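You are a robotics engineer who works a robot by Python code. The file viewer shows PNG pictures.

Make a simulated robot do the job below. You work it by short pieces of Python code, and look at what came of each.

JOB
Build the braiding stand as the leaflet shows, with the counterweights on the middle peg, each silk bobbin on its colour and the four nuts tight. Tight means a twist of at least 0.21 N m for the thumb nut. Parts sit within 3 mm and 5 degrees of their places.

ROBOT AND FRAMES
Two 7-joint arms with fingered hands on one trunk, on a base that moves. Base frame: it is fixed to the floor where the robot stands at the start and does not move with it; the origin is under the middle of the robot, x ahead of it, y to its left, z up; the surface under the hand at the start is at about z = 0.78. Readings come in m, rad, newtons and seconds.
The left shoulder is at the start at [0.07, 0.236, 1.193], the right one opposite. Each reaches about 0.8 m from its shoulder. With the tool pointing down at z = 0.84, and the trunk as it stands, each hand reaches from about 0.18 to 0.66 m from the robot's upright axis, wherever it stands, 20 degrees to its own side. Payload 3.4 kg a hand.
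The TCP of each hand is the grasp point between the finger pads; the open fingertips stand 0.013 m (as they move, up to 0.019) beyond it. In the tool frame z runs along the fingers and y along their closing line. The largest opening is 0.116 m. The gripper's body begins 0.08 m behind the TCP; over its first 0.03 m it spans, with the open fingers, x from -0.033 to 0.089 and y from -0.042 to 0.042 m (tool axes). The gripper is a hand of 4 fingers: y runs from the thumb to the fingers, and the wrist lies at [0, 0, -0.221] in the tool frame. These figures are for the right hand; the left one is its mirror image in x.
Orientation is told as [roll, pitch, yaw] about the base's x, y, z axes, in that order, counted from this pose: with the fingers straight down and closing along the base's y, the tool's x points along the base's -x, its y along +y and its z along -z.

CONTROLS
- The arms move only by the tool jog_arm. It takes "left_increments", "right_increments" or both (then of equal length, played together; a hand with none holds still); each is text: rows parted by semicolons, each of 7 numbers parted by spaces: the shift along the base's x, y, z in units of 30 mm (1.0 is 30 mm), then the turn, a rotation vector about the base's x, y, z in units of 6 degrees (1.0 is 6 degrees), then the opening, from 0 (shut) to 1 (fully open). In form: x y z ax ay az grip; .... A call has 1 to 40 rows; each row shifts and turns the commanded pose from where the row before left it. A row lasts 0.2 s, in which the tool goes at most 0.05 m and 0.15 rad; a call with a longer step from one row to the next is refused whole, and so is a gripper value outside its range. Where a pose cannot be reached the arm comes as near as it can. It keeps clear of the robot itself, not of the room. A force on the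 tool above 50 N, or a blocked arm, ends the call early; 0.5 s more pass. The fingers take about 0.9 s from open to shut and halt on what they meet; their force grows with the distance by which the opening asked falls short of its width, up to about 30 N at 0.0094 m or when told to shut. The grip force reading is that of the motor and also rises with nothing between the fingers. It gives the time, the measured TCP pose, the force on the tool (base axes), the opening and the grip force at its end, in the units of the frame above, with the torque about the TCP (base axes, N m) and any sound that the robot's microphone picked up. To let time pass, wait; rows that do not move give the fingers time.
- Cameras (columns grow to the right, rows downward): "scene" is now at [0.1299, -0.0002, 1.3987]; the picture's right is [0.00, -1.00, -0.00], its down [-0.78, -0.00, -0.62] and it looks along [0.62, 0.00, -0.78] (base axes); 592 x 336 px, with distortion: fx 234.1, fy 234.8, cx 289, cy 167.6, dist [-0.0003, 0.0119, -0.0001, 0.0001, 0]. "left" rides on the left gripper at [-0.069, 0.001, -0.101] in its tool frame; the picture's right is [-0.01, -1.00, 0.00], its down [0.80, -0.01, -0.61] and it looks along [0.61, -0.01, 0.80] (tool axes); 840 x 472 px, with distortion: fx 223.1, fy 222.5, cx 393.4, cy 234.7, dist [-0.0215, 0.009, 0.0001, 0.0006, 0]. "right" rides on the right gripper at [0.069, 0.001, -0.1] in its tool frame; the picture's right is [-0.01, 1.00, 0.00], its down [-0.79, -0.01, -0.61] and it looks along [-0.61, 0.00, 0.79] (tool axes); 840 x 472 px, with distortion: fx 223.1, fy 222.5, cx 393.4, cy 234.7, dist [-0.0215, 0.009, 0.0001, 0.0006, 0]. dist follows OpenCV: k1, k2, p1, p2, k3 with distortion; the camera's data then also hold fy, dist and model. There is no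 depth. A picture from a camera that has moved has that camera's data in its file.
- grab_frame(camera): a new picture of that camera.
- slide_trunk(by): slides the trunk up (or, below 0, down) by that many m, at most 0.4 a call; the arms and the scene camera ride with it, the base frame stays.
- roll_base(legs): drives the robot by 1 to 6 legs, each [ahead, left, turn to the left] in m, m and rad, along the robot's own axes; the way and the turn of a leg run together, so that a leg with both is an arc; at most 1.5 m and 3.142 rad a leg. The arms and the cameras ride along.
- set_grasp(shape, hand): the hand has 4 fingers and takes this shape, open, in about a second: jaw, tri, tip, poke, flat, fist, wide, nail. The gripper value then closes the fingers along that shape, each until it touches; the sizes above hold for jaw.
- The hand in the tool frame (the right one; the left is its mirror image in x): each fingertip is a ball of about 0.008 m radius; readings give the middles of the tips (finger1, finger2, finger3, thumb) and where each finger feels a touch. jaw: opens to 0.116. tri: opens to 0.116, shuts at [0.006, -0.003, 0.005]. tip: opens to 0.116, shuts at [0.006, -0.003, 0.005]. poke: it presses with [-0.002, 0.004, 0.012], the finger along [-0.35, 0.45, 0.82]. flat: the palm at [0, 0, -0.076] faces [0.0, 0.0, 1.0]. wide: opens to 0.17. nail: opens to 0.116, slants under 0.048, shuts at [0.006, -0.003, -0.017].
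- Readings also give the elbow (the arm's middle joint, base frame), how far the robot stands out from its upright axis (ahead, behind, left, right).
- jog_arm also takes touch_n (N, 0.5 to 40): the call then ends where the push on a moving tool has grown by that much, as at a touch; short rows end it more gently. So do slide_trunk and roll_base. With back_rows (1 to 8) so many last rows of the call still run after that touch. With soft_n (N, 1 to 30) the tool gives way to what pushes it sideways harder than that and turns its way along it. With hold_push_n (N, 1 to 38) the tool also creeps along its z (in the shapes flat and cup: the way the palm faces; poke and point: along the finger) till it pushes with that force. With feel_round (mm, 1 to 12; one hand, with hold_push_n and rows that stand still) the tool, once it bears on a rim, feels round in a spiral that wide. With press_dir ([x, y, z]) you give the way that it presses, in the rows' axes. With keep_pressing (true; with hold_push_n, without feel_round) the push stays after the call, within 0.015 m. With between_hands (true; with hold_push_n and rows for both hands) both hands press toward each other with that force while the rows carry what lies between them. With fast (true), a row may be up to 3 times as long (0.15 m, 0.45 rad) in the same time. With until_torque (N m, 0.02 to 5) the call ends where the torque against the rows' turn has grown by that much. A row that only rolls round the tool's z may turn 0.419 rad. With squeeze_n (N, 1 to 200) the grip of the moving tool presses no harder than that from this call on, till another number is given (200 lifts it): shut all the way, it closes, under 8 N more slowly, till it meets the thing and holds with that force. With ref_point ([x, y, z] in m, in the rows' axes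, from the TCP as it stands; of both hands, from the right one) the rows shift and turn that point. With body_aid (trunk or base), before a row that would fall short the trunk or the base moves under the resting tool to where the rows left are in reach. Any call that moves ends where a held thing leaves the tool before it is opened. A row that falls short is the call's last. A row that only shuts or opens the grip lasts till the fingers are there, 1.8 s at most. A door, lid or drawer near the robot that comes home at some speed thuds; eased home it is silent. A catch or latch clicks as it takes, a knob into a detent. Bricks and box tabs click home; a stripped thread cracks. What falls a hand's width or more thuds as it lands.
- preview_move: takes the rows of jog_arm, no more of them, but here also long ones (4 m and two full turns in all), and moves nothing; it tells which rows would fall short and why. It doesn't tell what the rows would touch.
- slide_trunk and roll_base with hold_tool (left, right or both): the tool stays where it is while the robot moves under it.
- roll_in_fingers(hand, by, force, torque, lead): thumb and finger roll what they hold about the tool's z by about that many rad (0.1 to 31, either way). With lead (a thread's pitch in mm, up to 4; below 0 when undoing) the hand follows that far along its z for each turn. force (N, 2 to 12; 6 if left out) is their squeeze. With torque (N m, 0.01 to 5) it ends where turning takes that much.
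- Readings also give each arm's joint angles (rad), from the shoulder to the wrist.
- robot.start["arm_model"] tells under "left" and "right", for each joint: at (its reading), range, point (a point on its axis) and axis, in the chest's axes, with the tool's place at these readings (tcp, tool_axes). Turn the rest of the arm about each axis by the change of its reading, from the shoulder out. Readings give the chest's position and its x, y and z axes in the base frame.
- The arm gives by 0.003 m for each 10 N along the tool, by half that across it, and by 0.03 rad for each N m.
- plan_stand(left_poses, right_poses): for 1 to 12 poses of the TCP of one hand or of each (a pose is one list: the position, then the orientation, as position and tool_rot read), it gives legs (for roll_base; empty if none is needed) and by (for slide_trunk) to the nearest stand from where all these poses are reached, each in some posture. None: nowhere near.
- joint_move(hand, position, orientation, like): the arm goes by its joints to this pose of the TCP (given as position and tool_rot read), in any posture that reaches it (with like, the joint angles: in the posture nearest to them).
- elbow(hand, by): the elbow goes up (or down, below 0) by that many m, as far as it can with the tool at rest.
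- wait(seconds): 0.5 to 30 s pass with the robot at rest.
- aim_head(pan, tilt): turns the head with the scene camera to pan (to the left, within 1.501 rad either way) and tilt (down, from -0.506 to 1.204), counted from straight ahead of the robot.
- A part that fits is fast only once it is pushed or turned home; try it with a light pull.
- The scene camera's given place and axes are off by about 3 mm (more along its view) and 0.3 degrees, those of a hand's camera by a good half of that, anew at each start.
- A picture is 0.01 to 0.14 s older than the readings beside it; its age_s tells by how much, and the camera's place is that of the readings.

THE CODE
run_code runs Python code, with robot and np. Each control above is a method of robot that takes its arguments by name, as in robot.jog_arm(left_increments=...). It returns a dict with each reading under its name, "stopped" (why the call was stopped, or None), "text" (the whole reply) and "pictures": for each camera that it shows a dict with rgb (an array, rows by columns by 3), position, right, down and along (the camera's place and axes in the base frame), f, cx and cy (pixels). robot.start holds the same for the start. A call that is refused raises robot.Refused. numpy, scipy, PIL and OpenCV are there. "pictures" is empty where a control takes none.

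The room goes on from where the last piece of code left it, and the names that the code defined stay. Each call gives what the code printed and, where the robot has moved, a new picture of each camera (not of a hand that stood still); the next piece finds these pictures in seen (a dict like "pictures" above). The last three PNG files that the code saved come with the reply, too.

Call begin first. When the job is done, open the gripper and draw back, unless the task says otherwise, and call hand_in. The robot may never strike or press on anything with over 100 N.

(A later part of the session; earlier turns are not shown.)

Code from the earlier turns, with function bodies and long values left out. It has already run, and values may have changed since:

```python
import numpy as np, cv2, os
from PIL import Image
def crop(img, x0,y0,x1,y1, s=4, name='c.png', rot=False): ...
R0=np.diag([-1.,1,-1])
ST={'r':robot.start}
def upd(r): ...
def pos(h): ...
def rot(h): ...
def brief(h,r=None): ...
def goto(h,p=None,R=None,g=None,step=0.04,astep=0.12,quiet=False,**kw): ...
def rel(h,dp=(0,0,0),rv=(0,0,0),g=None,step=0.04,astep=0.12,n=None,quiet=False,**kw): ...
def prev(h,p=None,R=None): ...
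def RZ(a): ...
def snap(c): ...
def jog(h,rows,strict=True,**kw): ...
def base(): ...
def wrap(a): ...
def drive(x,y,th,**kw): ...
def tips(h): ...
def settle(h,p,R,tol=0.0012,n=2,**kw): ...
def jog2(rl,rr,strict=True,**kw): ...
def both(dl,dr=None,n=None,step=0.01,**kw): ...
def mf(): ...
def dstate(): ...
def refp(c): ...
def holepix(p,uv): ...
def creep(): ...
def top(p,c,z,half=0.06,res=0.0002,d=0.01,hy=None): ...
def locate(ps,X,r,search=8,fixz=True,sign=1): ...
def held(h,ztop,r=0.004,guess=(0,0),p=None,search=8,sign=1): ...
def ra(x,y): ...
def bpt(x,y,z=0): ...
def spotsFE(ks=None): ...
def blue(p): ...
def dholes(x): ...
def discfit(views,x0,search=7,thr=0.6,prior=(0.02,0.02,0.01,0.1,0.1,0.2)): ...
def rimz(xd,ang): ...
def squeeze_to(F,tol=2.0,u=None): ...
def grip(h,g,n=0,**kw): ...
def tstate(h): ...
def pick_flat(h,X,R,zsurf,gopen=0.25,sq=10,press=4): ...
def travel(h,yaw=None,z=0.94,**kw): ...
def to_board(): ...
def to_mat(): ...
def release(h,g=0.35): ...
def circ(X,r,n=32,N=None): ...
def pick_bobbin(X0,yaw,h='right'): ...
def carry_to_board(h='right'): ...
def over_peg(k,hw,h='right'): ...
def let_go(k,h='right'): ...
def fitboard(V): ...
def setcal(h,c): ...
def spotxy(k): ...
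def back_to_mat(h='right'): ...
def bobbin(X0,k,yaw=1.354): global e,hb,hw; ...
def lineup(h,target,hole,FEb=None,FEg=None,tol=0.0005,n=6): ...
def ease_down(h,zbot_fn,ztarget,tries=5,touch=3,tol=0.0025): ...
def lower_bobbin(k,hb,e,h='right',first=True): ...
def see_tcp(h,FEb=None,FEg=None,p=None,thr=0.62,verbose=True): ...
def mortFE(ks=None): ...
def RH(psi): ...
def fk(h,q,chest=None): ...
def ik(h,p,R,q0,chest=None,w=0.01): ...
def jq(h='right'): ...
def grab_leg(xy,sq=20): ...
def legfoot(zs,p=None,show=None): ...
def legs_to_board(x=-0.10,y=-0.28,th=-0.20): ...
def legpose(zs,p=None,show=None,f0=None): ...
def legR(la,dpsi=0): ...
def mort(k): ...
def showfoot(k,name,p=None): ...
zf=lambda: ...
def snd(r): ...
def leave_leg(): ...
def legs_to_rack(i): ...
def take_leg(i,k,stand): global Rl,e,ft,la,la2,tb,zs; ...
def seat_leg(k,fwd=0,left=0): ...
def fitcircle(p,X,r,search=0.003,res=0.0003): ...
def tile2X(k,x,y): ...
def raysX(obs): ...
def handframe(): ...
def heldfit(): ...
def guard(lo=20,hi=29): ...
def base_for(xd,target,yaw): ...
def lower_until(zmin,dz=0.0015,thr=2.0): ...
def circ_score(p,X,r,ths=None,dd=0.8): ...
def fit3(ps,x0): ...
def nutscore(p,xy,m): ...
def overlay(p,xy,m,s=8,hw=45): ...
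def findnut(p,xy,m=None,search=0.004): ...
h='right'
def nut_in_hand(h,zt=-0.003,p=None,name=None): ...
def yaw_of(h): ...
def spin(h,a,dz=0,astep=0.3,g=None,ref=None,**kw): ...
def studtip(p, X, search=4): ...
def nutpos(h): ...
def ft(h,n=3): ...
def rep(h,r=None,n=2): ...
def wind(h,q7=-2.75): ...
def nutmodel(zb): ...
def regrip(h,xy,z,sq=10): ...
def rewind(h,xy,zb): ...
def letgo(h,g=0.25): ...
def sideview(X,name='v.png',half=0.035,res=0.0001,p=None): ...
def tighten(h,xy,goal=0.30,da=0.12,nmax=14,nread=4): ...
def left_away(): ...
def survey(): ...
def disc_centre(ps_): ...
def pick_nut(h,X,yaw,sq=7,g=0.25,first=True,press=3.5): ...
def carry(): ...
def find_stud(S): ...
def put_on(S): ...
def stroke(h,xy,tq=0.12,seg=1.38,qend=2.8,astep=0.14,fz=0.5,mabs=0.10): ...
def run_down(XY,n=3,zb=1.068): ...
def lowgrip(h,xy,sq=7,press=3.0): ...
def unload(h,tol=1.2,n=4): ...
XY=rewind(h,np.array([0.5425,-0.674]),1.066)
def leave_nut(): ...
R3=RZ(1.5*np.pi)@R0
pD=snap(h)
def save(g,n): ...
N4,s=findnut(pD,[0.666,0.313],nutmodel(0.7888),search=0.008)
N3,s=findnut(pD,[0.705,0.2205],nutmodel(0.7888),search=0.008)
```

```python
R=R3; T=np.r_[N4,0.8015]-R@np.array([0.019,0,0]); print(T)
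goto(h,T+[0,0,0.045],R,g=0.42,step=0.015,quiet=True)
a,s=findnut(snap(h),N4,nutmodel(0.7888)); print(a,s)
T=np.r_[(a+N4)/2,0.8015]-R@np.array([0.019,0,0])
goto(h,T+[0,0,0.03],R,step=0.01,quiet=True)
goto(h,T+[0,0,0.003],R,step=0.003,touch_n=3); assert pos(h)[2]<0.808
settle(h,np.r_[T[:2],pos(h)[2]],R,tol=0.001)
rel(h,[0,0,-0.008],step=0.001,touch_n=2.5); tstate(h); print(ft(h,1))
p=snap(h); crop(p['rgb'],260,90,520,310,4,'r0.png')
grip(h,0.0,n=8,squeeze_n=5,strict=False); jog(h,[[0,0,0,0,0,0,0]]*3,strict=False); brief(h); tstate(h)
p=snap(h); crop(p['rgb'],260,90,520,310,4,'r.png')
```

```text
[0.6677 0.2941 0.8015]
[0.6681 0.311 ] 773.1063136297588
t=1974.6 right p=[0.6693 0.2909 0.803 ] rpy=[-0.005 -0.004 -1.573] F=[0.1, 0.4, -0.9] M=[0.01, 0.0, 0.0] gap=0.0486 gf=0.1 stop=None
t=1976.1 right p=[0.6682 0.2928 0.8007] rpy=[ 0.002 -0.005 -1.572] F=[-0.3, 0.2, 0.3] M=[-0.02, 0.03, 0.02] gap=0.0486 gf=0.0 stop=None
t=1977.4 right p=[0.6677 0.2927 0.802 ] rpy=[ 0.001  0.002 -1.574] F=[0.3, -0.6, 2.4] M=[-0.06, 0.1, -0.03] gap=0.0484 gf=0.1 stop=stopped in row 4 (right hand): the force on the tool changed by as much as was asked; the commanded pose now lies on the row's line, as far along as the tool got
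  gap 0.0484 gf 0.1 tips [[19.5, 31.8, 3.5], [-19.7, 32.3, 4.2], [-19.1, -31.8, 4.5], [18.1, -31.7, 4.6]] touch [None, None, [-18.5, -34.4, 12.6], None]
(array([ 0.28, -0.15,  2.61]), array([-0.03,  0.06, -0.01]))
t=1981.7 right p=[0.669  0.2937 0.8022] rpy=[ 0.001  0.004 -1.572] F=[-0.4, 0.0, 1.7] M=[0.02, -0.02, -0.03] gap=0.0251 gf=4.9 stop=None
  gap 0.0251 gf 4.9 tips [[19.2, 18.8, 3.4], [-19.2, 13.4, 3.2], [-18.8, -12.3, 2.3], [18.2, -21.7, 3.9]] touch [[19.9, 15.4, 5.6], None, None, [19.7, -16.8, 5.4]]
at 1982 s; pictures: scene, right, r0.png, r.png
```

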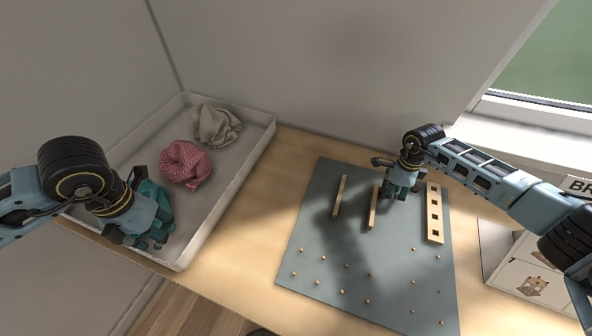

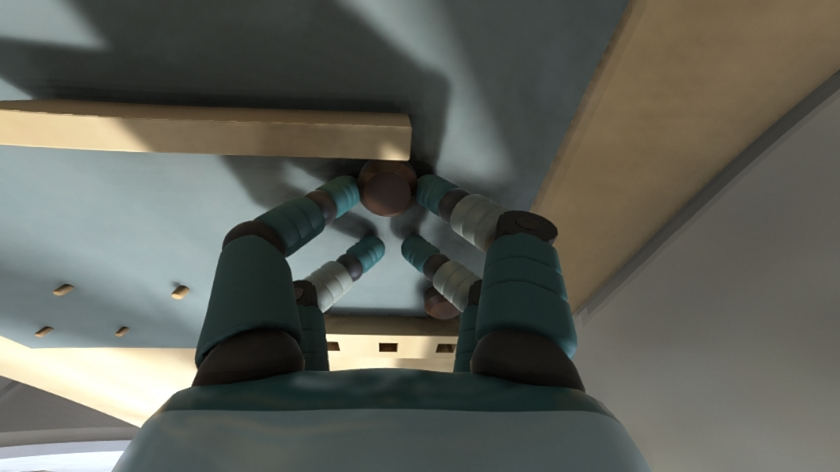

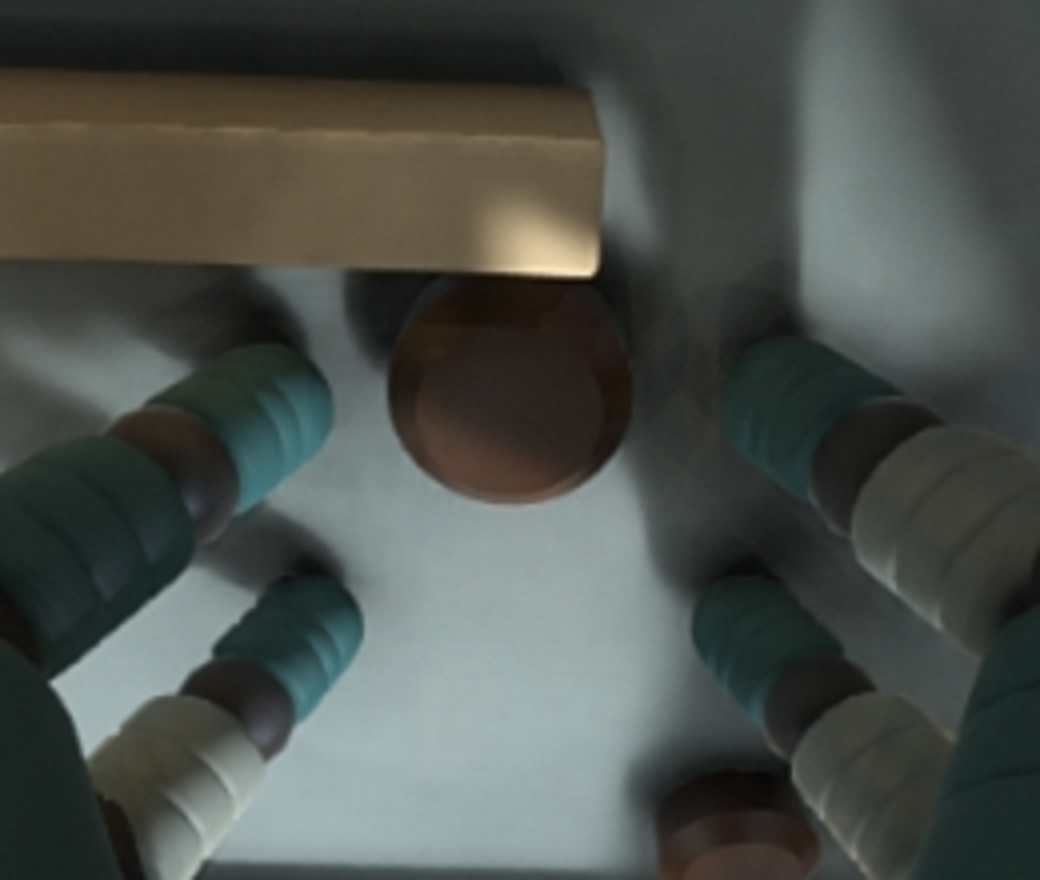

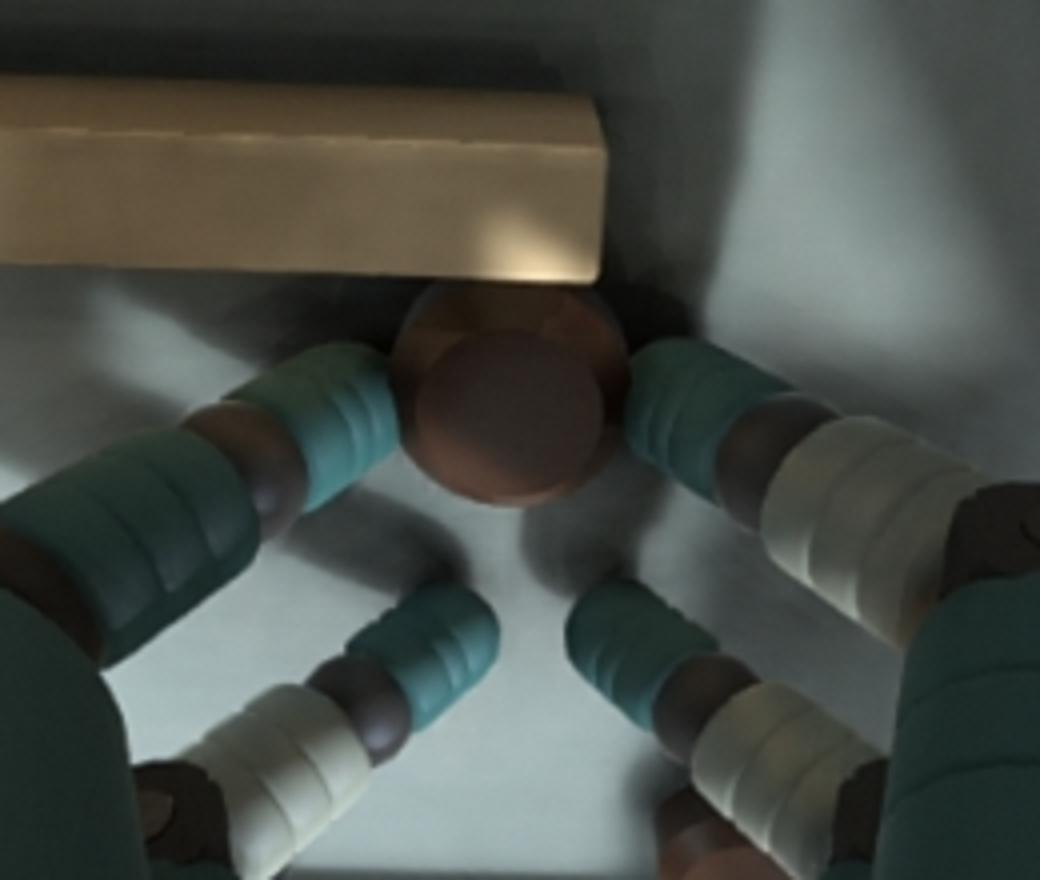

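```python
rel(h,[0,0,0.0015],quiet=True)
rel(h,[-0.01,-0.02,0],step=0.004); rel(h,[-0.04,-0.02,0],step=0.006); tstate(h)
rel(h,[0,0,-0.005],step=0.001,touch_n=2)
X=pos(h)+rot(h)@np.array([0.019,-0.001,0])
letgo(h,0.42); rel(h,[0,0,0.035],step=0.007)
goto(h,np.r_[X[:2],0.85],R3,g=0.25,step=0.01)
pick_nut(h,X,1.5*np.pi,first=False)
```

```text
t=1984.4 right p=[0.6578 0.2732 0.8034] rpy=[ 0.     0.004 -1.575] F=[0.1, 0.0, 0.0] M=[-0.03, -0.01, -0.02] gap=0.0248 gf=4.9 stop=None
t=1986.5 right p=[0.6175 0.2538 0.802 ] rpy=[ 0.002  0.002 -1.575] F=[-0.9, -0.5, -0.2] M=[0.03, -0.02, 0.01] gap=0.0242 gf=4.9 stop=None
  gap 0.0242 gf 4.9 tips [[19.1, 19.1, 5.0], [-19.0, 12.0, 3.3], [-18.8, -12.3, 2.3], [18.2, -21.7, 3.9]] touch [[20.2, 13.2, 4.8], None, None, [20.0, -16.9, 4.1]]
t=1987.7 right p=[0.6176 0.2538 0.8017] rpy=[-0.001  0.004 -1.571] F=[0.5, 0.9, -0.1] M=[-0.04, 0.0, 0.03] gap=0.0243 gf=4.6 stop=stopped in row 4 (right hand): the force on the tool changed by as much as was asked; the commanded pose now lies on the row's line, as far along as the tool got
t=1990.5 right p=[0.617  0.2531 0.84  ] rpy=[ 0.002  0.003 -1.574] F=[-0.3, 0.0, 0.4] M=[-0.06, 0.01, -0.01] gap=0.0477 gf=0.0 stop=None
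t=1991.8 right p=[0.6172 0.2724 0.8505] rpy=[-0.001  0.003 -1.565] F=[0.3, -0.3, 0.4] M=[0.02, 0.0, 0.02] gap=0.0284 gf=0.0 stop=None
[0.6165 0.2728] 766.8130695346492
[0.6164 0.2734] 814.8200029606071
offset mm [-1.   1.3]
offset mm [-1.3  3.2]
offset mm [ 0.4 -1.4]
open at [0.6163 0.2733 0.8024] F [ 0.36 -0.16  2.46] touch [None, None, [-0.0196, -0.0241, 0.014], None]
open at [0.6163 0.2733 0.8022] F [0.26 0.08 1.22] touch [None, None, [-0.02, -0.0243, 0.0138], None]
open at [0.6163 0.2733 0.8023] F [ 0.72 -0.36  3.62] touch [None, None, [-0.019, -0.0242, 0.0137], None]
t=2004.3 right p=[0.6155 0.275  0.8002] rpy=[ 0.004  0.003 -1.575] F=[1.2, 0.1, 1.6] M=[0.02, -0.04, 0.0] gap=0.0067 gf=7.2 stop=None
  gap 0.0067 gf 7.2 tips [[19.4, 7.6, 2.9], [-19.3, 5.7, 3.4], [-19.1, -8.5, 3.0], [18.8, -8.3, 2.6]] touch [[14.4, 5.2, 3.2], [-14.5, 3.7, 3.4], [-13.5, -5.7, 3.8], [15.4, -5.2, 3.1]]
t=2006.2 right p=[0.6159 0.2756 0.8258] rpy=[ 0.004  0.005 -1.575] F=[0.0, -0.5, 0.1] M=[-0.02, -0.02, 0.01] gap=0.0064 gf=6.8 stop=None
  gap 0.0064 gf 6.8 tips [[19.4, 7.6, 2.9], [-19.3, 5.7, 3.4], [-19.1, -8.5, 3.0], [18.8, -8.3, 2.6]] touch [[13.4, 4.9, 2.5], [-14.5, 2.7, 3.1], [-14.0, -5.8, 3.3], [15.7, -4.8, 3.4]]
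nut in hand mm [ 0.46 -0.54] 597
at 2006 s; pictures: scene, right, n.png
```

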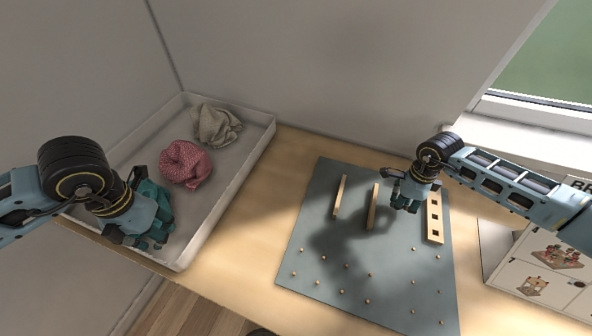

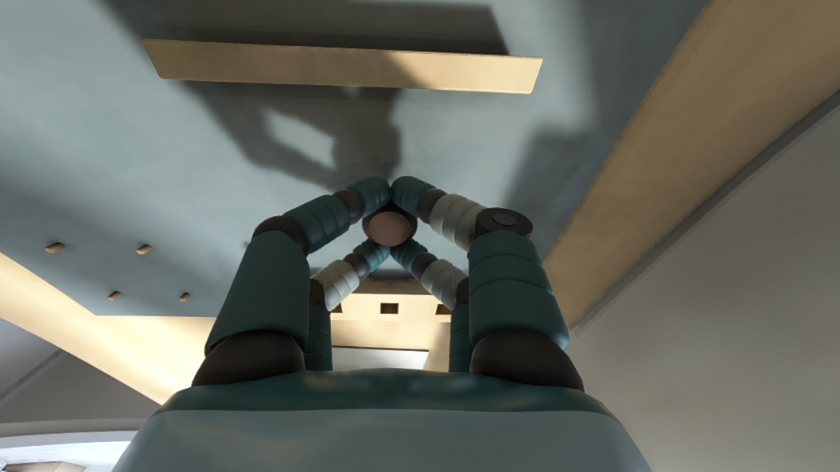

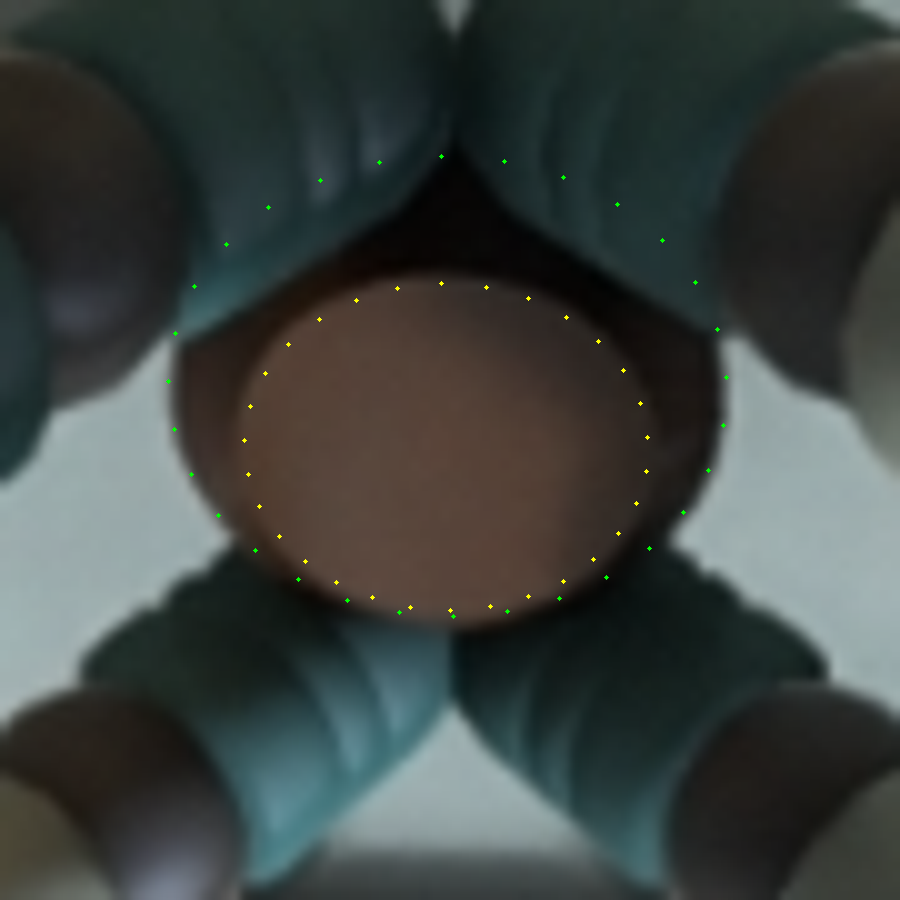

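```python
def carry():
    rel(h,[0,0,0.07],step=0.015,quiet=True); travel('right',np.pi,z=0.955)
    upd(robot.slide_trunk(by=1.4157-ST['r']['chest position'][2])); assert pos('right')[2]>1.15 and pos('left')[2]>1.14
    if abs(base()[2]+0.09)>0.05: drive(0.06,0.45,-0.09)
    to_board(); tstate(h); return nut_in_hand(h,-0.0032)
nh=carry(); pts=find_stud([0.5756,-0.520,1.0765])
```

```text
base [ 0.0568  0.4503 -0.09  ] stop None t 2015.3
base [ 0.038  -0.2991 -0.068 ] stop None t 2019.8
  gap 0.0055 gf 6.8 tips [[19.4, 6.4, 3.4], [-19.3, 5.7, 3.4], [-19.1, -8.3, 3.6], [18.8, -8.3, 2.6]] touch [[14.1, 5.2, 2.9], [-13.6, 2.9, 3.5], [-13.9, -5.2, 4.2], [14.9, -5.3, 3.2]]
nut in hand mm [ 0.52 -0.51] 501
  q [1.232, 0.62, -1.325, 1.295, -1.85, 1.534, -2.871] elbow [0.3129, -0.6915, 1.3428]
[ 0.5778 -0.5223  1.0765] 6.16
[ 0.5766 -0.5231  1.0765] 6.41
[ 0.5776 -0.5212  1.0765] 6.96
[ 0.5775 -0.5211  1.0765] 6.73
at 2029 s; pictures: scene, right, left, n.png
```

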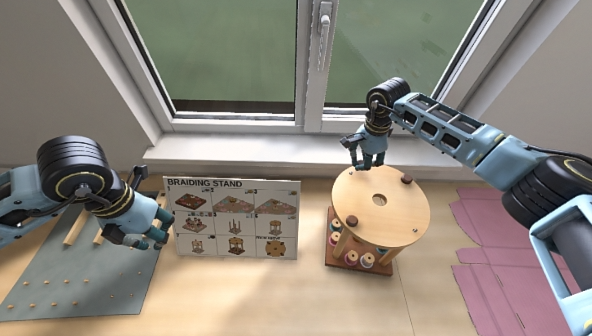

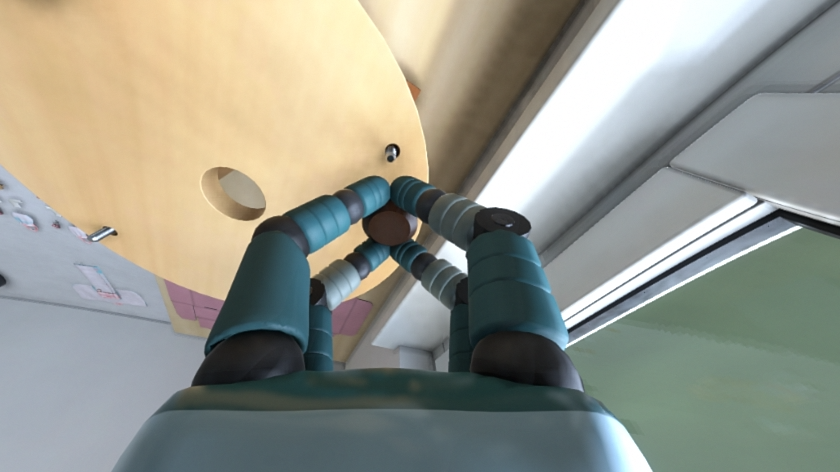

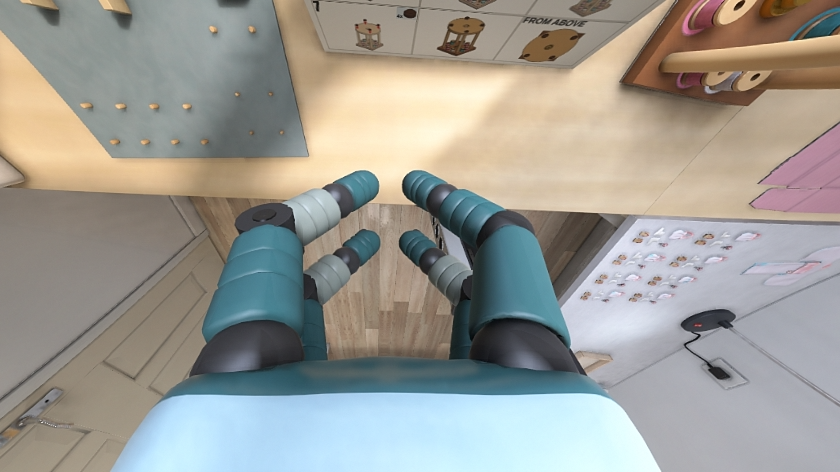

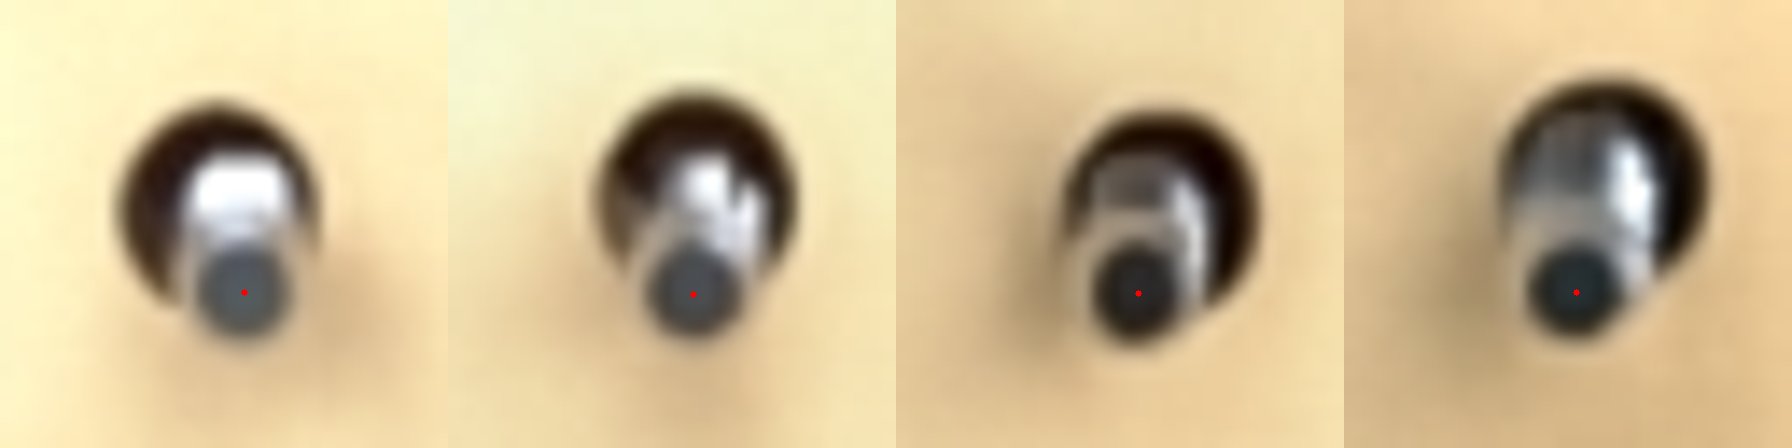

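```python
S=pts.mean(0); NH=np.array([0.0002,-0.0005,0.0132])
ok=put_on(S)
if ok:
    XY=S[:2]; rel(h,[0,0,-0.0007],quiet=True); rep(h); stroke(h,XY,fz=1.0); tstate(h)
```

```text
[ 0.0009 -0.0003  0.0088]
[ 0.0002 -0.0007  0.0052]
nut bottom [ 0.5779 -0.5206  1.0693]
  gap 0.0053 gf 6.7 tips [[19.4, 6.4, 3.4], [-19.3, 5.7, 3.4], [-19.1, -8.3, 3.6], [18.8, -8.3, 2.6]] touch [[13.7, 4.6, 3.6], [-13.6, 2.8, 2.9], [-12.8, -4.7, 4.5], [14.6, -5.0, 3.4]]
p [ 0.5783 -0.5206  1.0825] yaw -1.26 q7 -2.819 F [-0.4  0.5  1.9] M [-0.025  0.015 -0.015] gap 0.0053 gf 7.6 | stopped in row 14 (right hand): the force on the tool changed by as mu
nut in hand mm [ 0.68 -0.34] 486
p [ 0.5783 -0.5206  1.0825] yaw -1.26 q7 -2.819 F [-0.2  0.9  1.8] M [-0.005  0.01   0.   ] gap 0.0053 gf 7.3 | 
p [ 0.5771 -0.5235  1.0827] yaw -2.64 q7 -1.452 F [-0.5  0.8  4. ] M [0.035 0.02  0.025] gap 0.0053 gf 6.4 | 
p [ 0.5761 -0.5213  1.0825] yaw 2.26 q7 -0.096 F [-0.1 -0.   1.7] M [0.015 0.005 0.005] gap 0.0053 gf 6.9 | 
p [ 0.5769 -0.5218  1.0814] yaw 0.88 q7 1.244 F [0.3 1.3 1.2] M [ 0.025 -0.035  0.015] gap 0.0053 gf 7.2 | 
p [ 0.5793 -0.5217  1.0807] yaw -0.5 q7 2.553 F [-0.1  0.3  1.4] M [0.    0.01  0.005] gap 0.0053 gf 6.9 | 
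  gap 0.0053 gf 6.9 tips [[19.4, 6.4, 3.4], [-19.3, 5.7, 3.4], [-19.1, -8.3, 3.6], [18.5, -7.6, 2.6]] touch [[13.9, 3.2, 2.9], [-14.2, 2.6, 3.4], [-14.2, -5.3, 4.3], [14.3, -4.8, 3.5]]
at 2052 s; pictures: scene, right
```

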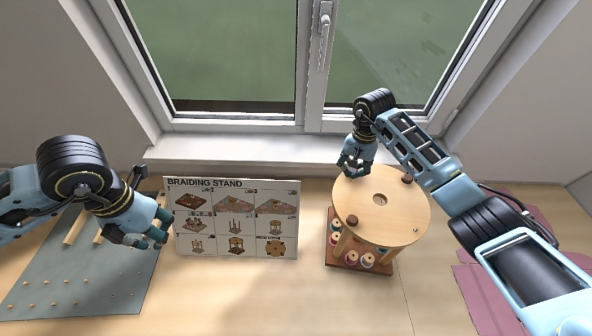

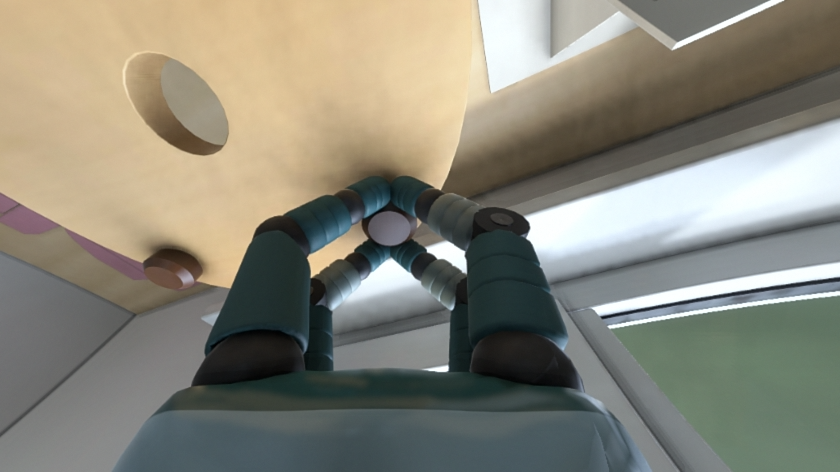

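```python
NH=np.array([0.0,-0.0003,0.0132])
XY,hit=run_down(XY); print(hit); tstate(h)
```

```text
nut seen at [[0.5774, -0.5226], [0.5769, -0.5215], [0.5768, -0.5229], [0.5779, -0.5234]] tri [ 0.5772 -0.5225  1.0819] bottom z 1.0689 [0.0003, 0.0006, 0.0005, 0.0006]
open at [ 0.5774 -0.523   1.0813] F [ 0.17  0.17 -0.05] touch None
  gap 0.0098 gf 6.0 tips [[19.0, 10.1, 2.5], [-18.8, 7.7, 3.6], [-19.7, -9.1, 3.2], [19.4, -10.5, 4.4]] touch [[14.0, 5.8, 2.7], [-12.5, 5.0, 2.5], [-13.1, -5.9, 3.3], [11.6, -8.0, 3.6]]
p [ 0.5775 -0.5229  1.0811] yaw -1.37 q7 -2.702 F [0.4 0.6 0. ] M [ 0.005  0.    -0.025] gap 0.0098 gf 6.2 | 
p [ 0.5773 -0.5224  1.0818] yaw -2.75 q7 -1.344 F [-0.5 -0.  -0.1] M [-0.005  0.07   0.025] gap 0.0097 gf 5.3 | 
p [ 0.5768 -0.5218  1.0819] yaw 2.15 q7 0.017 F [0.5 0.5 0.3] M [0.02  0.02  0.015] gap 0.009 gf 5.0 | 
p [ 0.5763 -0.5218  1.0818] yaw 0.77 q7 1.363 F [ 1.2  1.8 -0.1] M [0.   0.01 0.04] gap 0.0071 gf 6.7 | 
p [ 0.5782 -0.522   1.0809] yaw -0.61 q7 2.662 F [0.3 1.8 0.9] M [ 0.035  0.025 -0.005] gap 0.0064 gf 6.8 | 
nut seen at [[0.578, -0.5233], [0.5771, -0.5202], [0.5752, -0.5228], [0.5767, -0.5233]] tri [ 0.5766 -0.5223  1.0824] bottom z 1.0694 [0.0002, 0.0005, 0.0007, 0.0004]
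open at [ 0.5757 -0.5215  1.0804] F [ 0.09 -0.24  5.22]
  gap 0.0129 gf 7.5 tips [[19.0, 10.4, 3.9], [-18.3, 8.6, 2.1], [-19.0, -8.7, 1.7], [19.1, -10.6, 2.7]] touch [[14.0, 7.0, 2.5], [-13.2, 6.4, 1.7], [-12.9, -6.9, 1.7], [14.5, -9.1, 5.0]]
p [ 0.5775 -0.5221  1.0786] yaw -1.36 q7 -2.709 F [ 1.2 -0.1  1.9] M [ 0.01   0.04  -0.005] gap 0.0129 gf 6.4 | 
p [ 0.5752 -0.5215  1.0788] yaw -2.75 q7 -1.335 F [ 0.5 -0.2 -0. ] M [ 0.04 -0.04  0.03] gap 0.0127 gf 7.4 | 
p [ 0.5757 -0.5218  1.0786] yaw 2.16 q7 0.014 F [-1.1  1.   1.2] M [ 0.01  -0.085  0.03 ] gap 0.0127 gf 7.3 | 
p [ 0.5772 -0.5216  1.0776] yaw 0.78 q7 1.353 F [0.4 1.8 1.7] M [-0.07   0.03   0.015] gap 0.0128 gf 7.0 | 
p [ 0.5777 -0.5219  1.0776] yaw -0.6 q7 2.658 F [0.1 0.4 0.1] M [0.015 0.06  0.05 ] gap 0.0127 gf 7.1 | 
nut seen at [[0.5786, -0.5227], [0.5756, -0.5212], [0.5751, -0.5218], [0.5763, -0.5242]] tri [ 0.5762 -0.5221  1.0814] bottom z 1.0684 [0.0011, 0.0012, 0.0004, 0.0005]
open at [ 0.5751 -0.5226  1.0799] F [-0.35 -0.12  3.49]
  gap 0.013 gf 7.3 tips [[19.6, 8.7, 1.9], [-19.1, 8.9, 1.9], [-19.0, -8.2, 1.7], [19.0, -10.4, 2.3]] touch [[12.9, 5.7, 1.8], [-12.3, 5.2, 1.9], [-12.9, -5.3, 1.6], [14.2, -7.1, 1.3]]
p [ 0.5774 -0.5213  1.0772] yaw -1.37 q7 -2.707 F [1.1 0.1 0. ] M [ 0.03  0.02 -0.02] gap 0.0127 gf 7.1 | 
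p [ 0.5766 -0.5224  1.0777] yaw -2.74 q7 -1.347 F [0.5 0.4 1.3] M [ 0.05  -0.025  0.025] gap 0.0102 gf 7.0 | 
p [ 0.575  -0.523   1.0775] yaw 2.16 q7 0.017 F [ 1.1  2.3 -1.9] M [0.015 0.015 0.035] gap 0.0102 gf 6.9 | 
p [ 0.5761 -0.521   1.0794] yaw 0.78 q7 1.358 F [ 0.7  1.5 -0.2] M [ 0.045 -0.015  0.045] gap 0.009 gf 6.5 | 
p [ 0.5763 -0.5209  1.0793] yaw -0.61 q7 2.665 F [ 0.9  0.3 -0.1] M [-0.02  -0.035  0.015] gap 0.009 gf 6.6 | 
False
  gap 0.009 gf 6.6 tips [[19.2, 7.9, 2.7], [-19.5, 8.0, 2.4], [-19.2, -7.3, 3.2], [18.9, -9.7, 3.4]] touch [[14.5, 5.2, 3.9], [-13.8, 4.5, 4.4], [-13.5, -4.5, 2.8], [14.5, -7.7, 4.0]]
at 2141 s; pictures: scene, right, n.png
```

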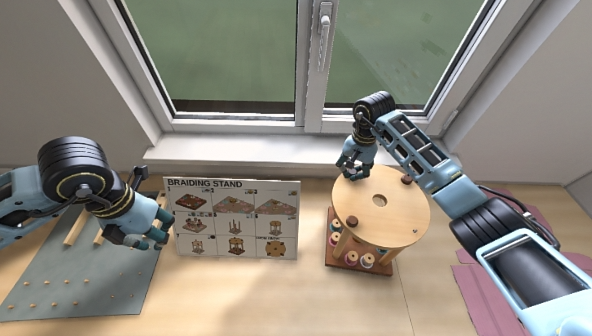

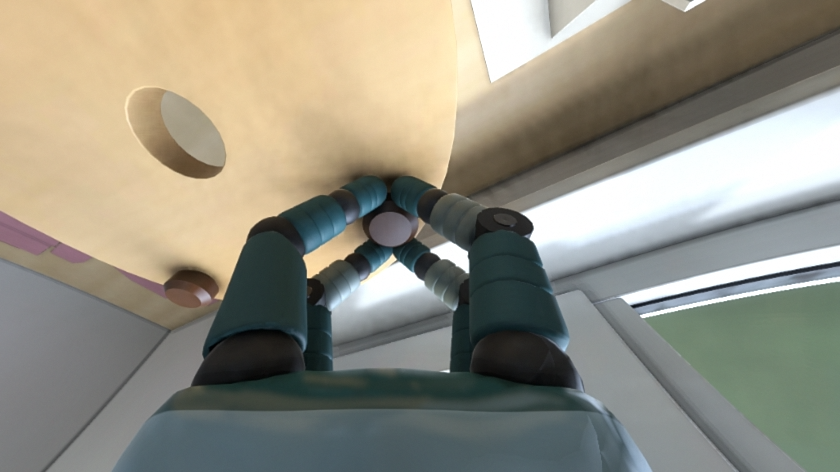

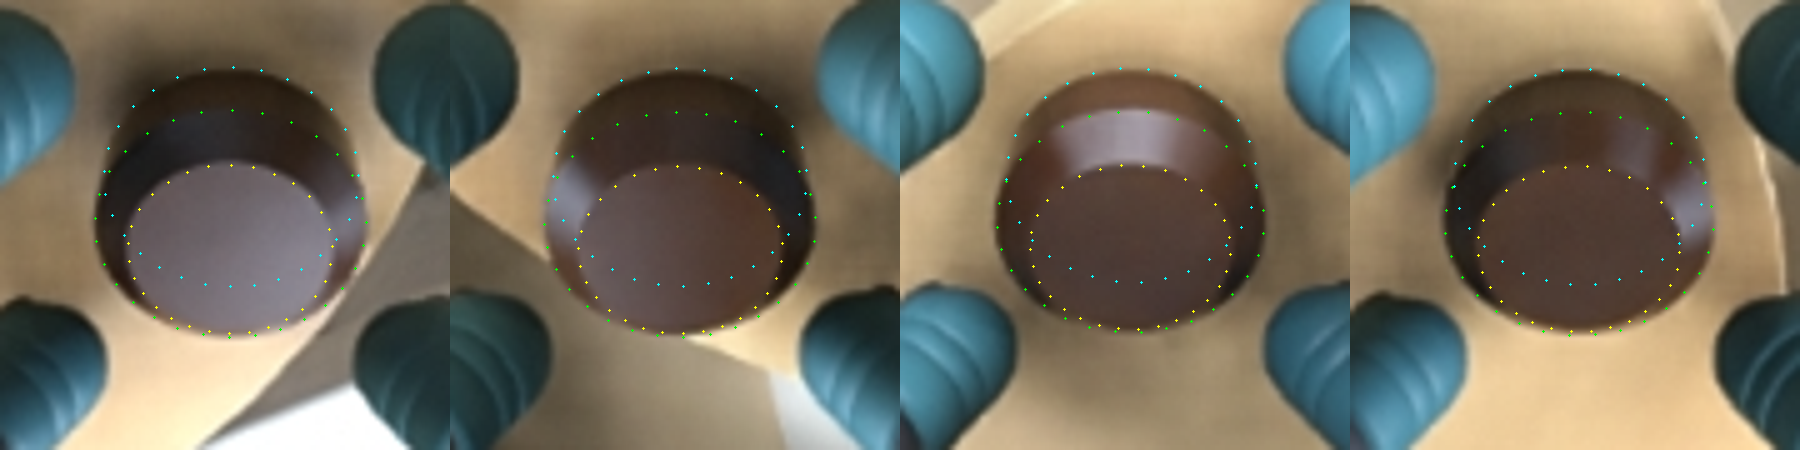

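```python
def bite(XY):
    XY=rewind(h,XY,1.066); lowgrip(h,XY)
    jog(h,[[0,0,0,0,0,0,0]]*3,strict=False,squeeze_n=10); tstate(h); rep(h)
    hit=stroke(h,XY,seg=0.55,astep=0.07,fz=0.0,mabs=0.13); print(hit); tstate(h); return XY,hit
XY,hit=bite(XY)
```

```text
nut seen at [[0.5771, -0.5224], [0.5756, -0.5219], [0.5759, -0.5227], [0.5768, -0.5224]] tri [ 0.5763 -0.5223  1.0795] bottom z 1.0665 [0.0005, 0.0009, 0.0005, 0.0005]
open at [ 0.5769 -0.5211  1.0795] F [ 0.12 -0.47  3.61]
  gap 0.0146 gf 7.4 tips [[19.2, 9.4, 3.0], [-18.2, 8.8, 2.5], [-19.3, -10.3, 2.0], [18.9, -11.6, 3.0]] touch [[13.5, 5.7, 2.3], [-12.7, 6.0, 2.4], [-13.2, -6.7, 2.3], [12.9, -9.7, 2.2]]
p [ 0.5763 -0.5212  1.0776] yaw -1.36 q7 -2.705 F [ 0.8  0.3 -0.2] M [ 0.01  -0.005 -0.03 ] gap 0.0146 gf 6.8 | 
  gap 0.0105 gf 10.2 tips [[19.2, 7.7, 2.9], [-19.2, 7.5, 2.4], [-18.8, -9.3, 3.3], [18.7, -10.0, 1.4]] touch [[14.0, 5.2, 3.1], [-12.7, 4.2, 2.5], [-14.9, -7.0, 3.1], [14.2, -6.1, 2.3]]
p [ 0.5764 -0.5212  1.0777] yaw -1.36 q7 -2.705 F [1.  0.  0.4] M [-0.03  -0.005 -0.035] gap 0.0106 gf 10.3 | 
p [ 0.5785 -0.5223  1.0783] yaw -1.91 q7 -2.166 F [0.3 0.3 0. ] M [-0.005 -0.04   0.   ] gap 0.0105 gf 9.7 | 
p [ 0.5755 -0.522   1.0784] yaw -2.46 q7 -1.611 F [1.4 0.  1.4] M [-0.005 -0.02   0.01 ] gap 0.0105 gf 10.5 | 
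p [ 0.5764 -0.5229  1.0783] yaw -3.01 q7 -1.077 F [ 0.8  0.6 -0.2] M [ 0.035 -0.01   0.02 ] gap 0.0105 gf 10.0 | 
p [ 0.5767 -0.5229  1.0782] yaw 2.72 q7 -0.536 F [-0.   0.8  0.2] M [0.05  0.035 0.03 ] gap 0.0104 gf 10.3 | 
p [ 0.5762 -0.5225  1.0781] yaw 2.17 q7 0.007 F [ 0.9  1.  -0.2] M [ 0.01  -0.005  0.055] gap 0.0104 gf 10.1 | 
p [ 0.5749 -0.5213  1.079 ] yaw 1.62 q7 0.534 F [-0.5  0.2  0.1] M [0.03  0.005 0.085] gap 0.0092 gf 9.8 | 
p [ 0.5745 -0.5214  1.0789] yaw 1.07 q7 1.072 F [2.  2.7 0.1] M [ 0.06  -0.035  0.14 ] gap 0.0088 gf 10.2 | 
True
  gap 0.0088 gf 10.2 tips [[19.0, 6.5, 2.3], [-19.2, 7.5, 2.4], [-19.3, -6.3, 1.3], [19.0, -9.2, 3.4]] touch [[13.0, 3.3, 2.1], [-13.8, 4.2, 2.3], [-14.1, -4.5, 2.2], [14.5, -6.6, 2.4]]
at 2184 s; pictures: scene, right, n.png
```

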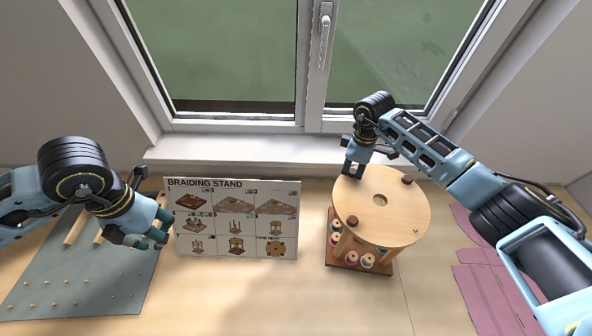

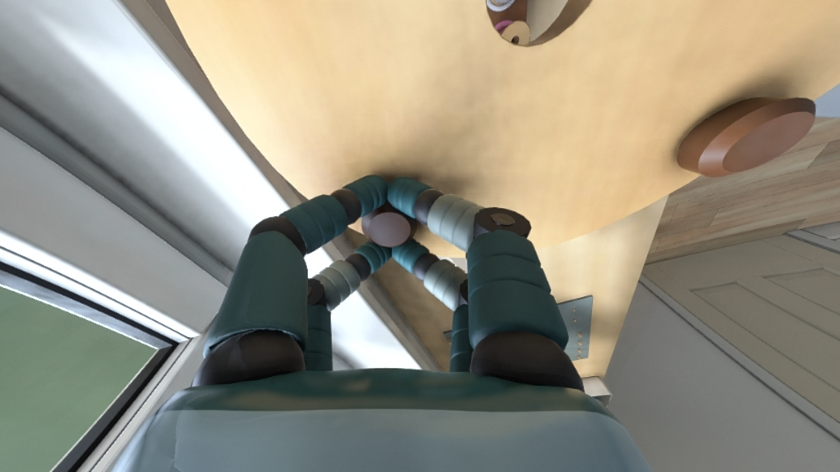

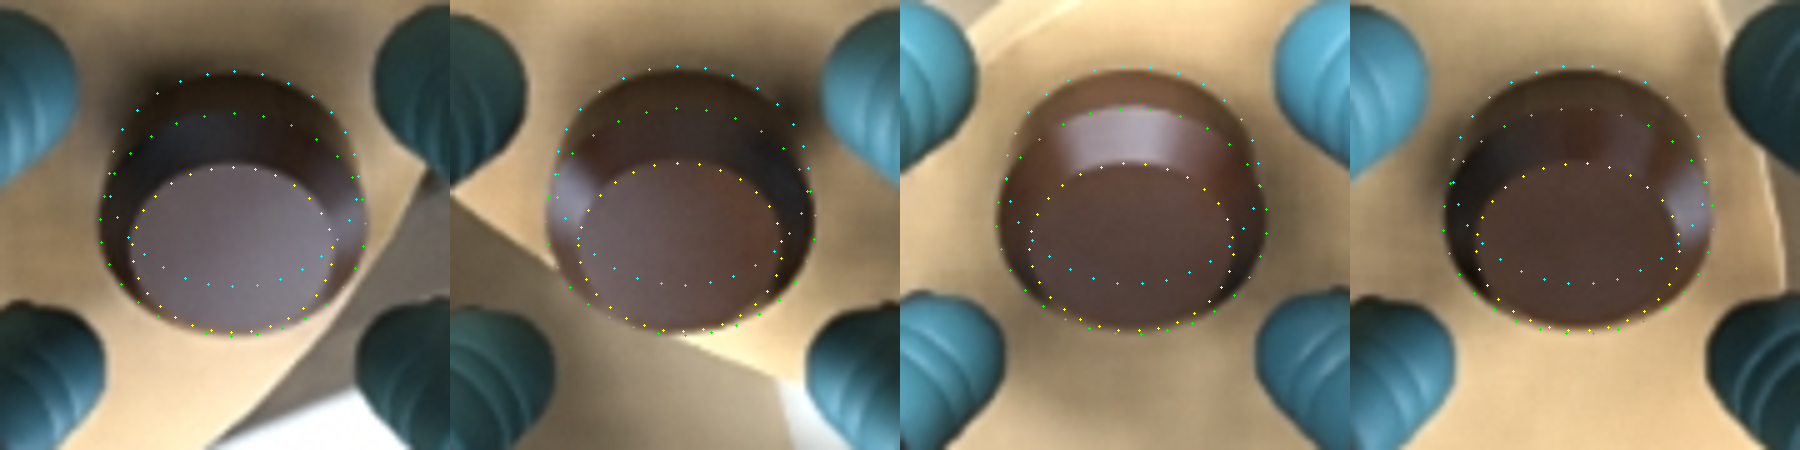

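```python
def final(XY,goal=0.32,nmax=18):
    XY=rewind(h,XY,1.066); lowgrip(h,XY)
    jog(h,[[0,0,0,0,0,0,0]]*3,strict=False,squeeze_n=10); tstate(h); unload(h)
    m=tighten(h,XY,goal=goal,da=0.12,nmax=nmax,nread=4); nut_in_hand(h,-0.004); return XY,m
XY,m=final(XY)
```

```text
nut seen at [[0.5769, -0.5213], [0.5767, -0.5219], [0.5773, -0.5224]] tri [ 0.577  -0.5219  1.0796] bottom z 1.0666 [0.0003, 0.0001, 0.0002]
open at [ 0.5774 -0.5222  1.0799] F [ 0.75 -0.27  3.6 ]
  gap 0.0073 gf 3.8 tips [[19.6, 15.5, 4.0], [-17.9, 9.7, 5.7], [-18.6, -9.7, 5.3], [18.7, -12.7, 4.8]] touch [None, [-16.1, 10.3, 12.8], [-13.0, -5.4, 5.8], [13.7, -8.5, 4.5]]
p [ 0.5771 -0.5208  1.0788] yaw -1.31 q7 -2.756 F [ 0.6 -1.1  3. ] M [-0.055 -0.04   0.015] gap 0.005 gf 6.9 | 
  gap 0.0054 gf 9.5 tips [[18.2, 10.1, 3.0], [-19.0, 7.3, 3.7], [-19.1, -4.6, 4.7], [18.9, -6.8, 3.5]] touch [[14.4, 6.2, 3.2], None, [-14.8, -2.3, 4.7], [14.1, -5.8, 3.1]]
p [ 0.5772 -0.5206  1.0787] yaw -1.31 q7 -2.752 F [ 0.6 -0.8  2.1] M [-0.105 -0.035  0.005] gap 0.0052 gf 9.5 | 
p [ 0.5775 -0.5226  1.0793] yaw -1.43 q7 -2.639 F [0.5 0.7 2. ] M [-0.07  -0.058  0.145] gap 0.0037 gf 9.8 | 
p [ 0.5778 -0.5225  1.0793] yaw -1.54 q7 -2.524 F [-0.6 -0.   1.7] M [-0.11  -0.038  0.195] gap 0.0038 gf 10.0 | 
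p [ 0.5778 -0.5224  1.0793] yaw -1.66 q7 -2.407 F [-0.7 -0.9  1.6] M [-0.112 -0.03   0.215] gap 0.0038 gf 9.6 | 
p [ 0.5773 -0.5226  1.0793] yaw -1.78 q7 -2.286 F [1.  0.2 3.1] M [-0.105 -0.028  0.232] gap 0.0039 gf 10.5 | 
p [ 0.5775 -0.5227  1.0793] yaw -1.9 q7 -2.176 F [0.1 0.4 1.7] M [-0.165 -0.025  0.258] gap 0.0036 gf 9.9 | 
p [ 0.5775 -0.5226  1.0794] yaw -2.02 q7 -2.056 F [-0.2  0.8  1.6] M [-0.118  0.035  0.24 ] gap 0.0036 gf 10.1 | 
p [ 0.5778 -0.5228  1.0791] yaw -2.14 q7 -1.93 F [2.5 0.4 1.2] M [-0.138  0.01   0.188] gap 0.0029 gf 10.0 | 
p [ 0.5775 -0.5226  1.0789] yaw -2.26 q7 -1.815 F [ 1.7 -1.2  1.9] M [-0.248  0.095  0.225] gap 0.0024 gf 10.2 | 
p [ 0.5787 -0.5247  1.0786] yaw -2.37 q7 -1.709 F [-0.4  0.3 -0. ] M [-0.195  0.132  0.272] gap 0.0024 gf 9.9 | 
p [ 0.5783 -0.5246  1.0786] yaw -2.49 q7 -1.585 F [-0.3  0.4  1.5] M [-0.145  0.138  0.308] gap 0.0024 gf 10.5 | 
p [ 0.5782 -0.5246  1.0786] yaw -2.61 q7 -1.468 F [-0.4 -0.   1.7] M [-0.18   0.158  0.325] gap 0.0024 gf 10.0 | 
  gap 0.0024 gf 10.0 tips [[18.6, 4.3, 0.9], [-19.2, 5.6, 4.6], [-19.3, -1.8, 2.4], [20.3, -4.7, 1.8]] touch [[14.9, 4.4, 4.0], None, [-14.9, -1.6, 3.0], [14.4, -3.0, 2.0]]
nut in hand mm [ 1.31 -0.98] 478
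at 2236 s; pictures: scene, right, n.png
```

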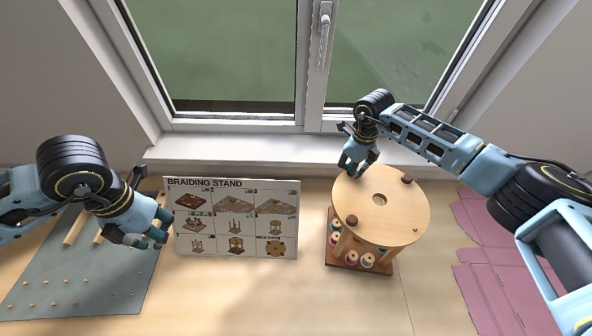

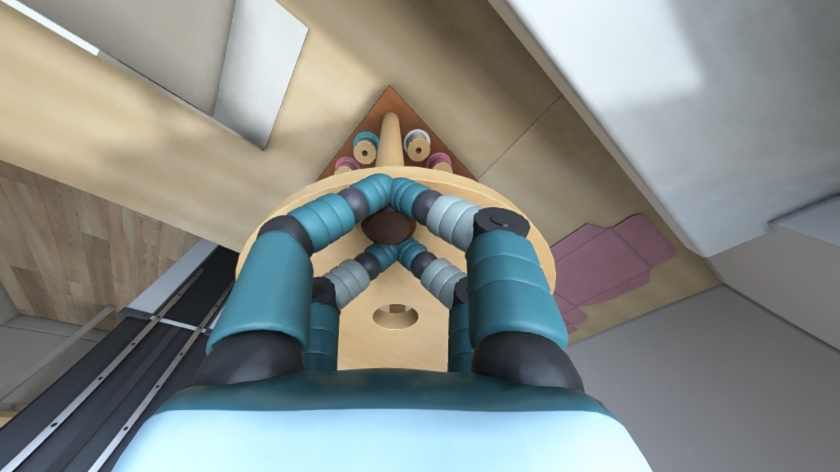

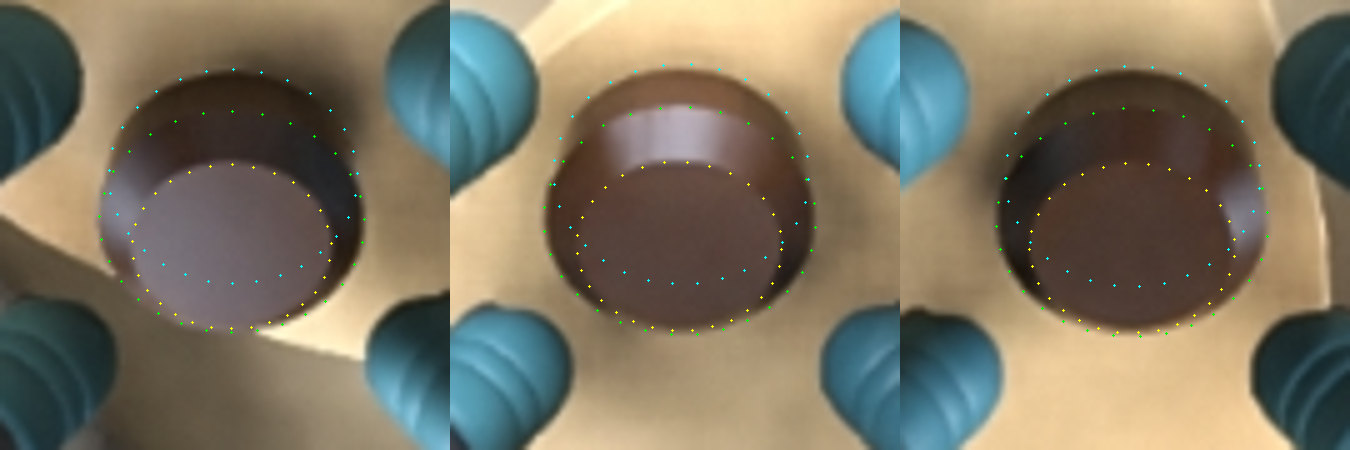

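```python
def final(XY,goal=0.32,nmax=18,press=2.0):
    XY=rewind(h,XY,1.066); lowgrip(h,XY,press=press)
    jog(h,[[0,0,0,0,0,0,0]]*3,strict=False,squeeze_n=10); tstate(h); unload(h)
    m=tighten(h,XY,goal=goal,da=0.12,nmax=nmax,nread=4); nut_in_hand(h,-0.004); return XY,m
XY,m=final(XY,nmax=10)
```

```text
nut seen at [[0.5759, -0.5228], [0.577, -0.5218]] tri [ 0.5767 -0.522   1.0796] bottom z 1.0666 [0.0006, 0.0006]
open at [ 0.5755 -0.5229  1.0797] F [-0.35 -0.59  4.02]
  gap 0.0104 gf 7.9 tips [[18.8, 8.7, 2.5], [-18.9, 8.3, 3.1], [-19.5, -8.3, 2.9], [19.4, -9.3, 3.5]] touch [[12.9, 5.3, 3.6], [-14.1, 5.0, 3.6], [-12.3, -6.0, 2.5], [13.9, -6.0, 3.1]]
p [ 0.5782 -0.5215  1.0794] yaw -1.31 q7 -2.759 F [3.1 0.2 0.9] M [-0.01  -0.01  -0.015] gap 0.0104 gf 7.0 | 
  gap 0.0096 gf 10.3 tips [[19.2, 7.8, 2.2], [-18.9, 7.5, 2.2], [-18.8, -8.7, 2.1], [19.8, -8.7, 3.0]] touch [[14.4, 4.6, 1.9], [-13.8, 4.5, 1.3], [-13.6, -5.4, 1.8], [13.4, -5.7, 2.6]]
p [ 0.5788 -0.5217  1.0776] yaw -1.31 q7 -2.768 F [ 0.4 -0.9  2. ] M [ 0.01   0.03  -0.015] gap 0.0077 gf 9.7 | 
p [ 0.5789 -0.5216  1.0773] yaw -1.43 q7 -2.644 F [ 0.1 -1.   0.9] M [-0.018 -0.003  0.057] gap 0.0078 gf 10.3 | 
p [ 0.5786 -0.522   1.0773] yaw -1.54 q7 -2.531 F [2.  0.7 0.2] M [-0.05  -0.038  0.188] gap 0.0077 gf 10.6 | 
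p [ 0.5785 -0.5221  1.0771] yaw -1.66 q7 -2.41 F [ 0.6 -0.4  0. ] M [-0.053 -0.03   0.198] gap 0.0069 gf 9.7 | 
p [ 0.5789 -0.522   1.0771] yaw -1.78 q7 -2.3 F [-1.1 -1.1 -0.1] M [-0.093  0.     0.335] gap 0.0069 gf 9.2 | 
  gap 0.0069 gf 9.2 tips [[19.6, 3.8, 1.2], [-19.2, 4.6, 2.9], [-19.0, -4.3, 0.8], [19.0, -7.4, 2.1]] touch [[13.6, 2.1, 1.5], [-14.7, 4.4, 4.6], [-13.4, -4.6, 1.5], [13.2, -5.4, 2.2]]
nut in hand mm [ 0.4  -1.05] 469
at 2266 s; pictures: scene, right, n.png
```

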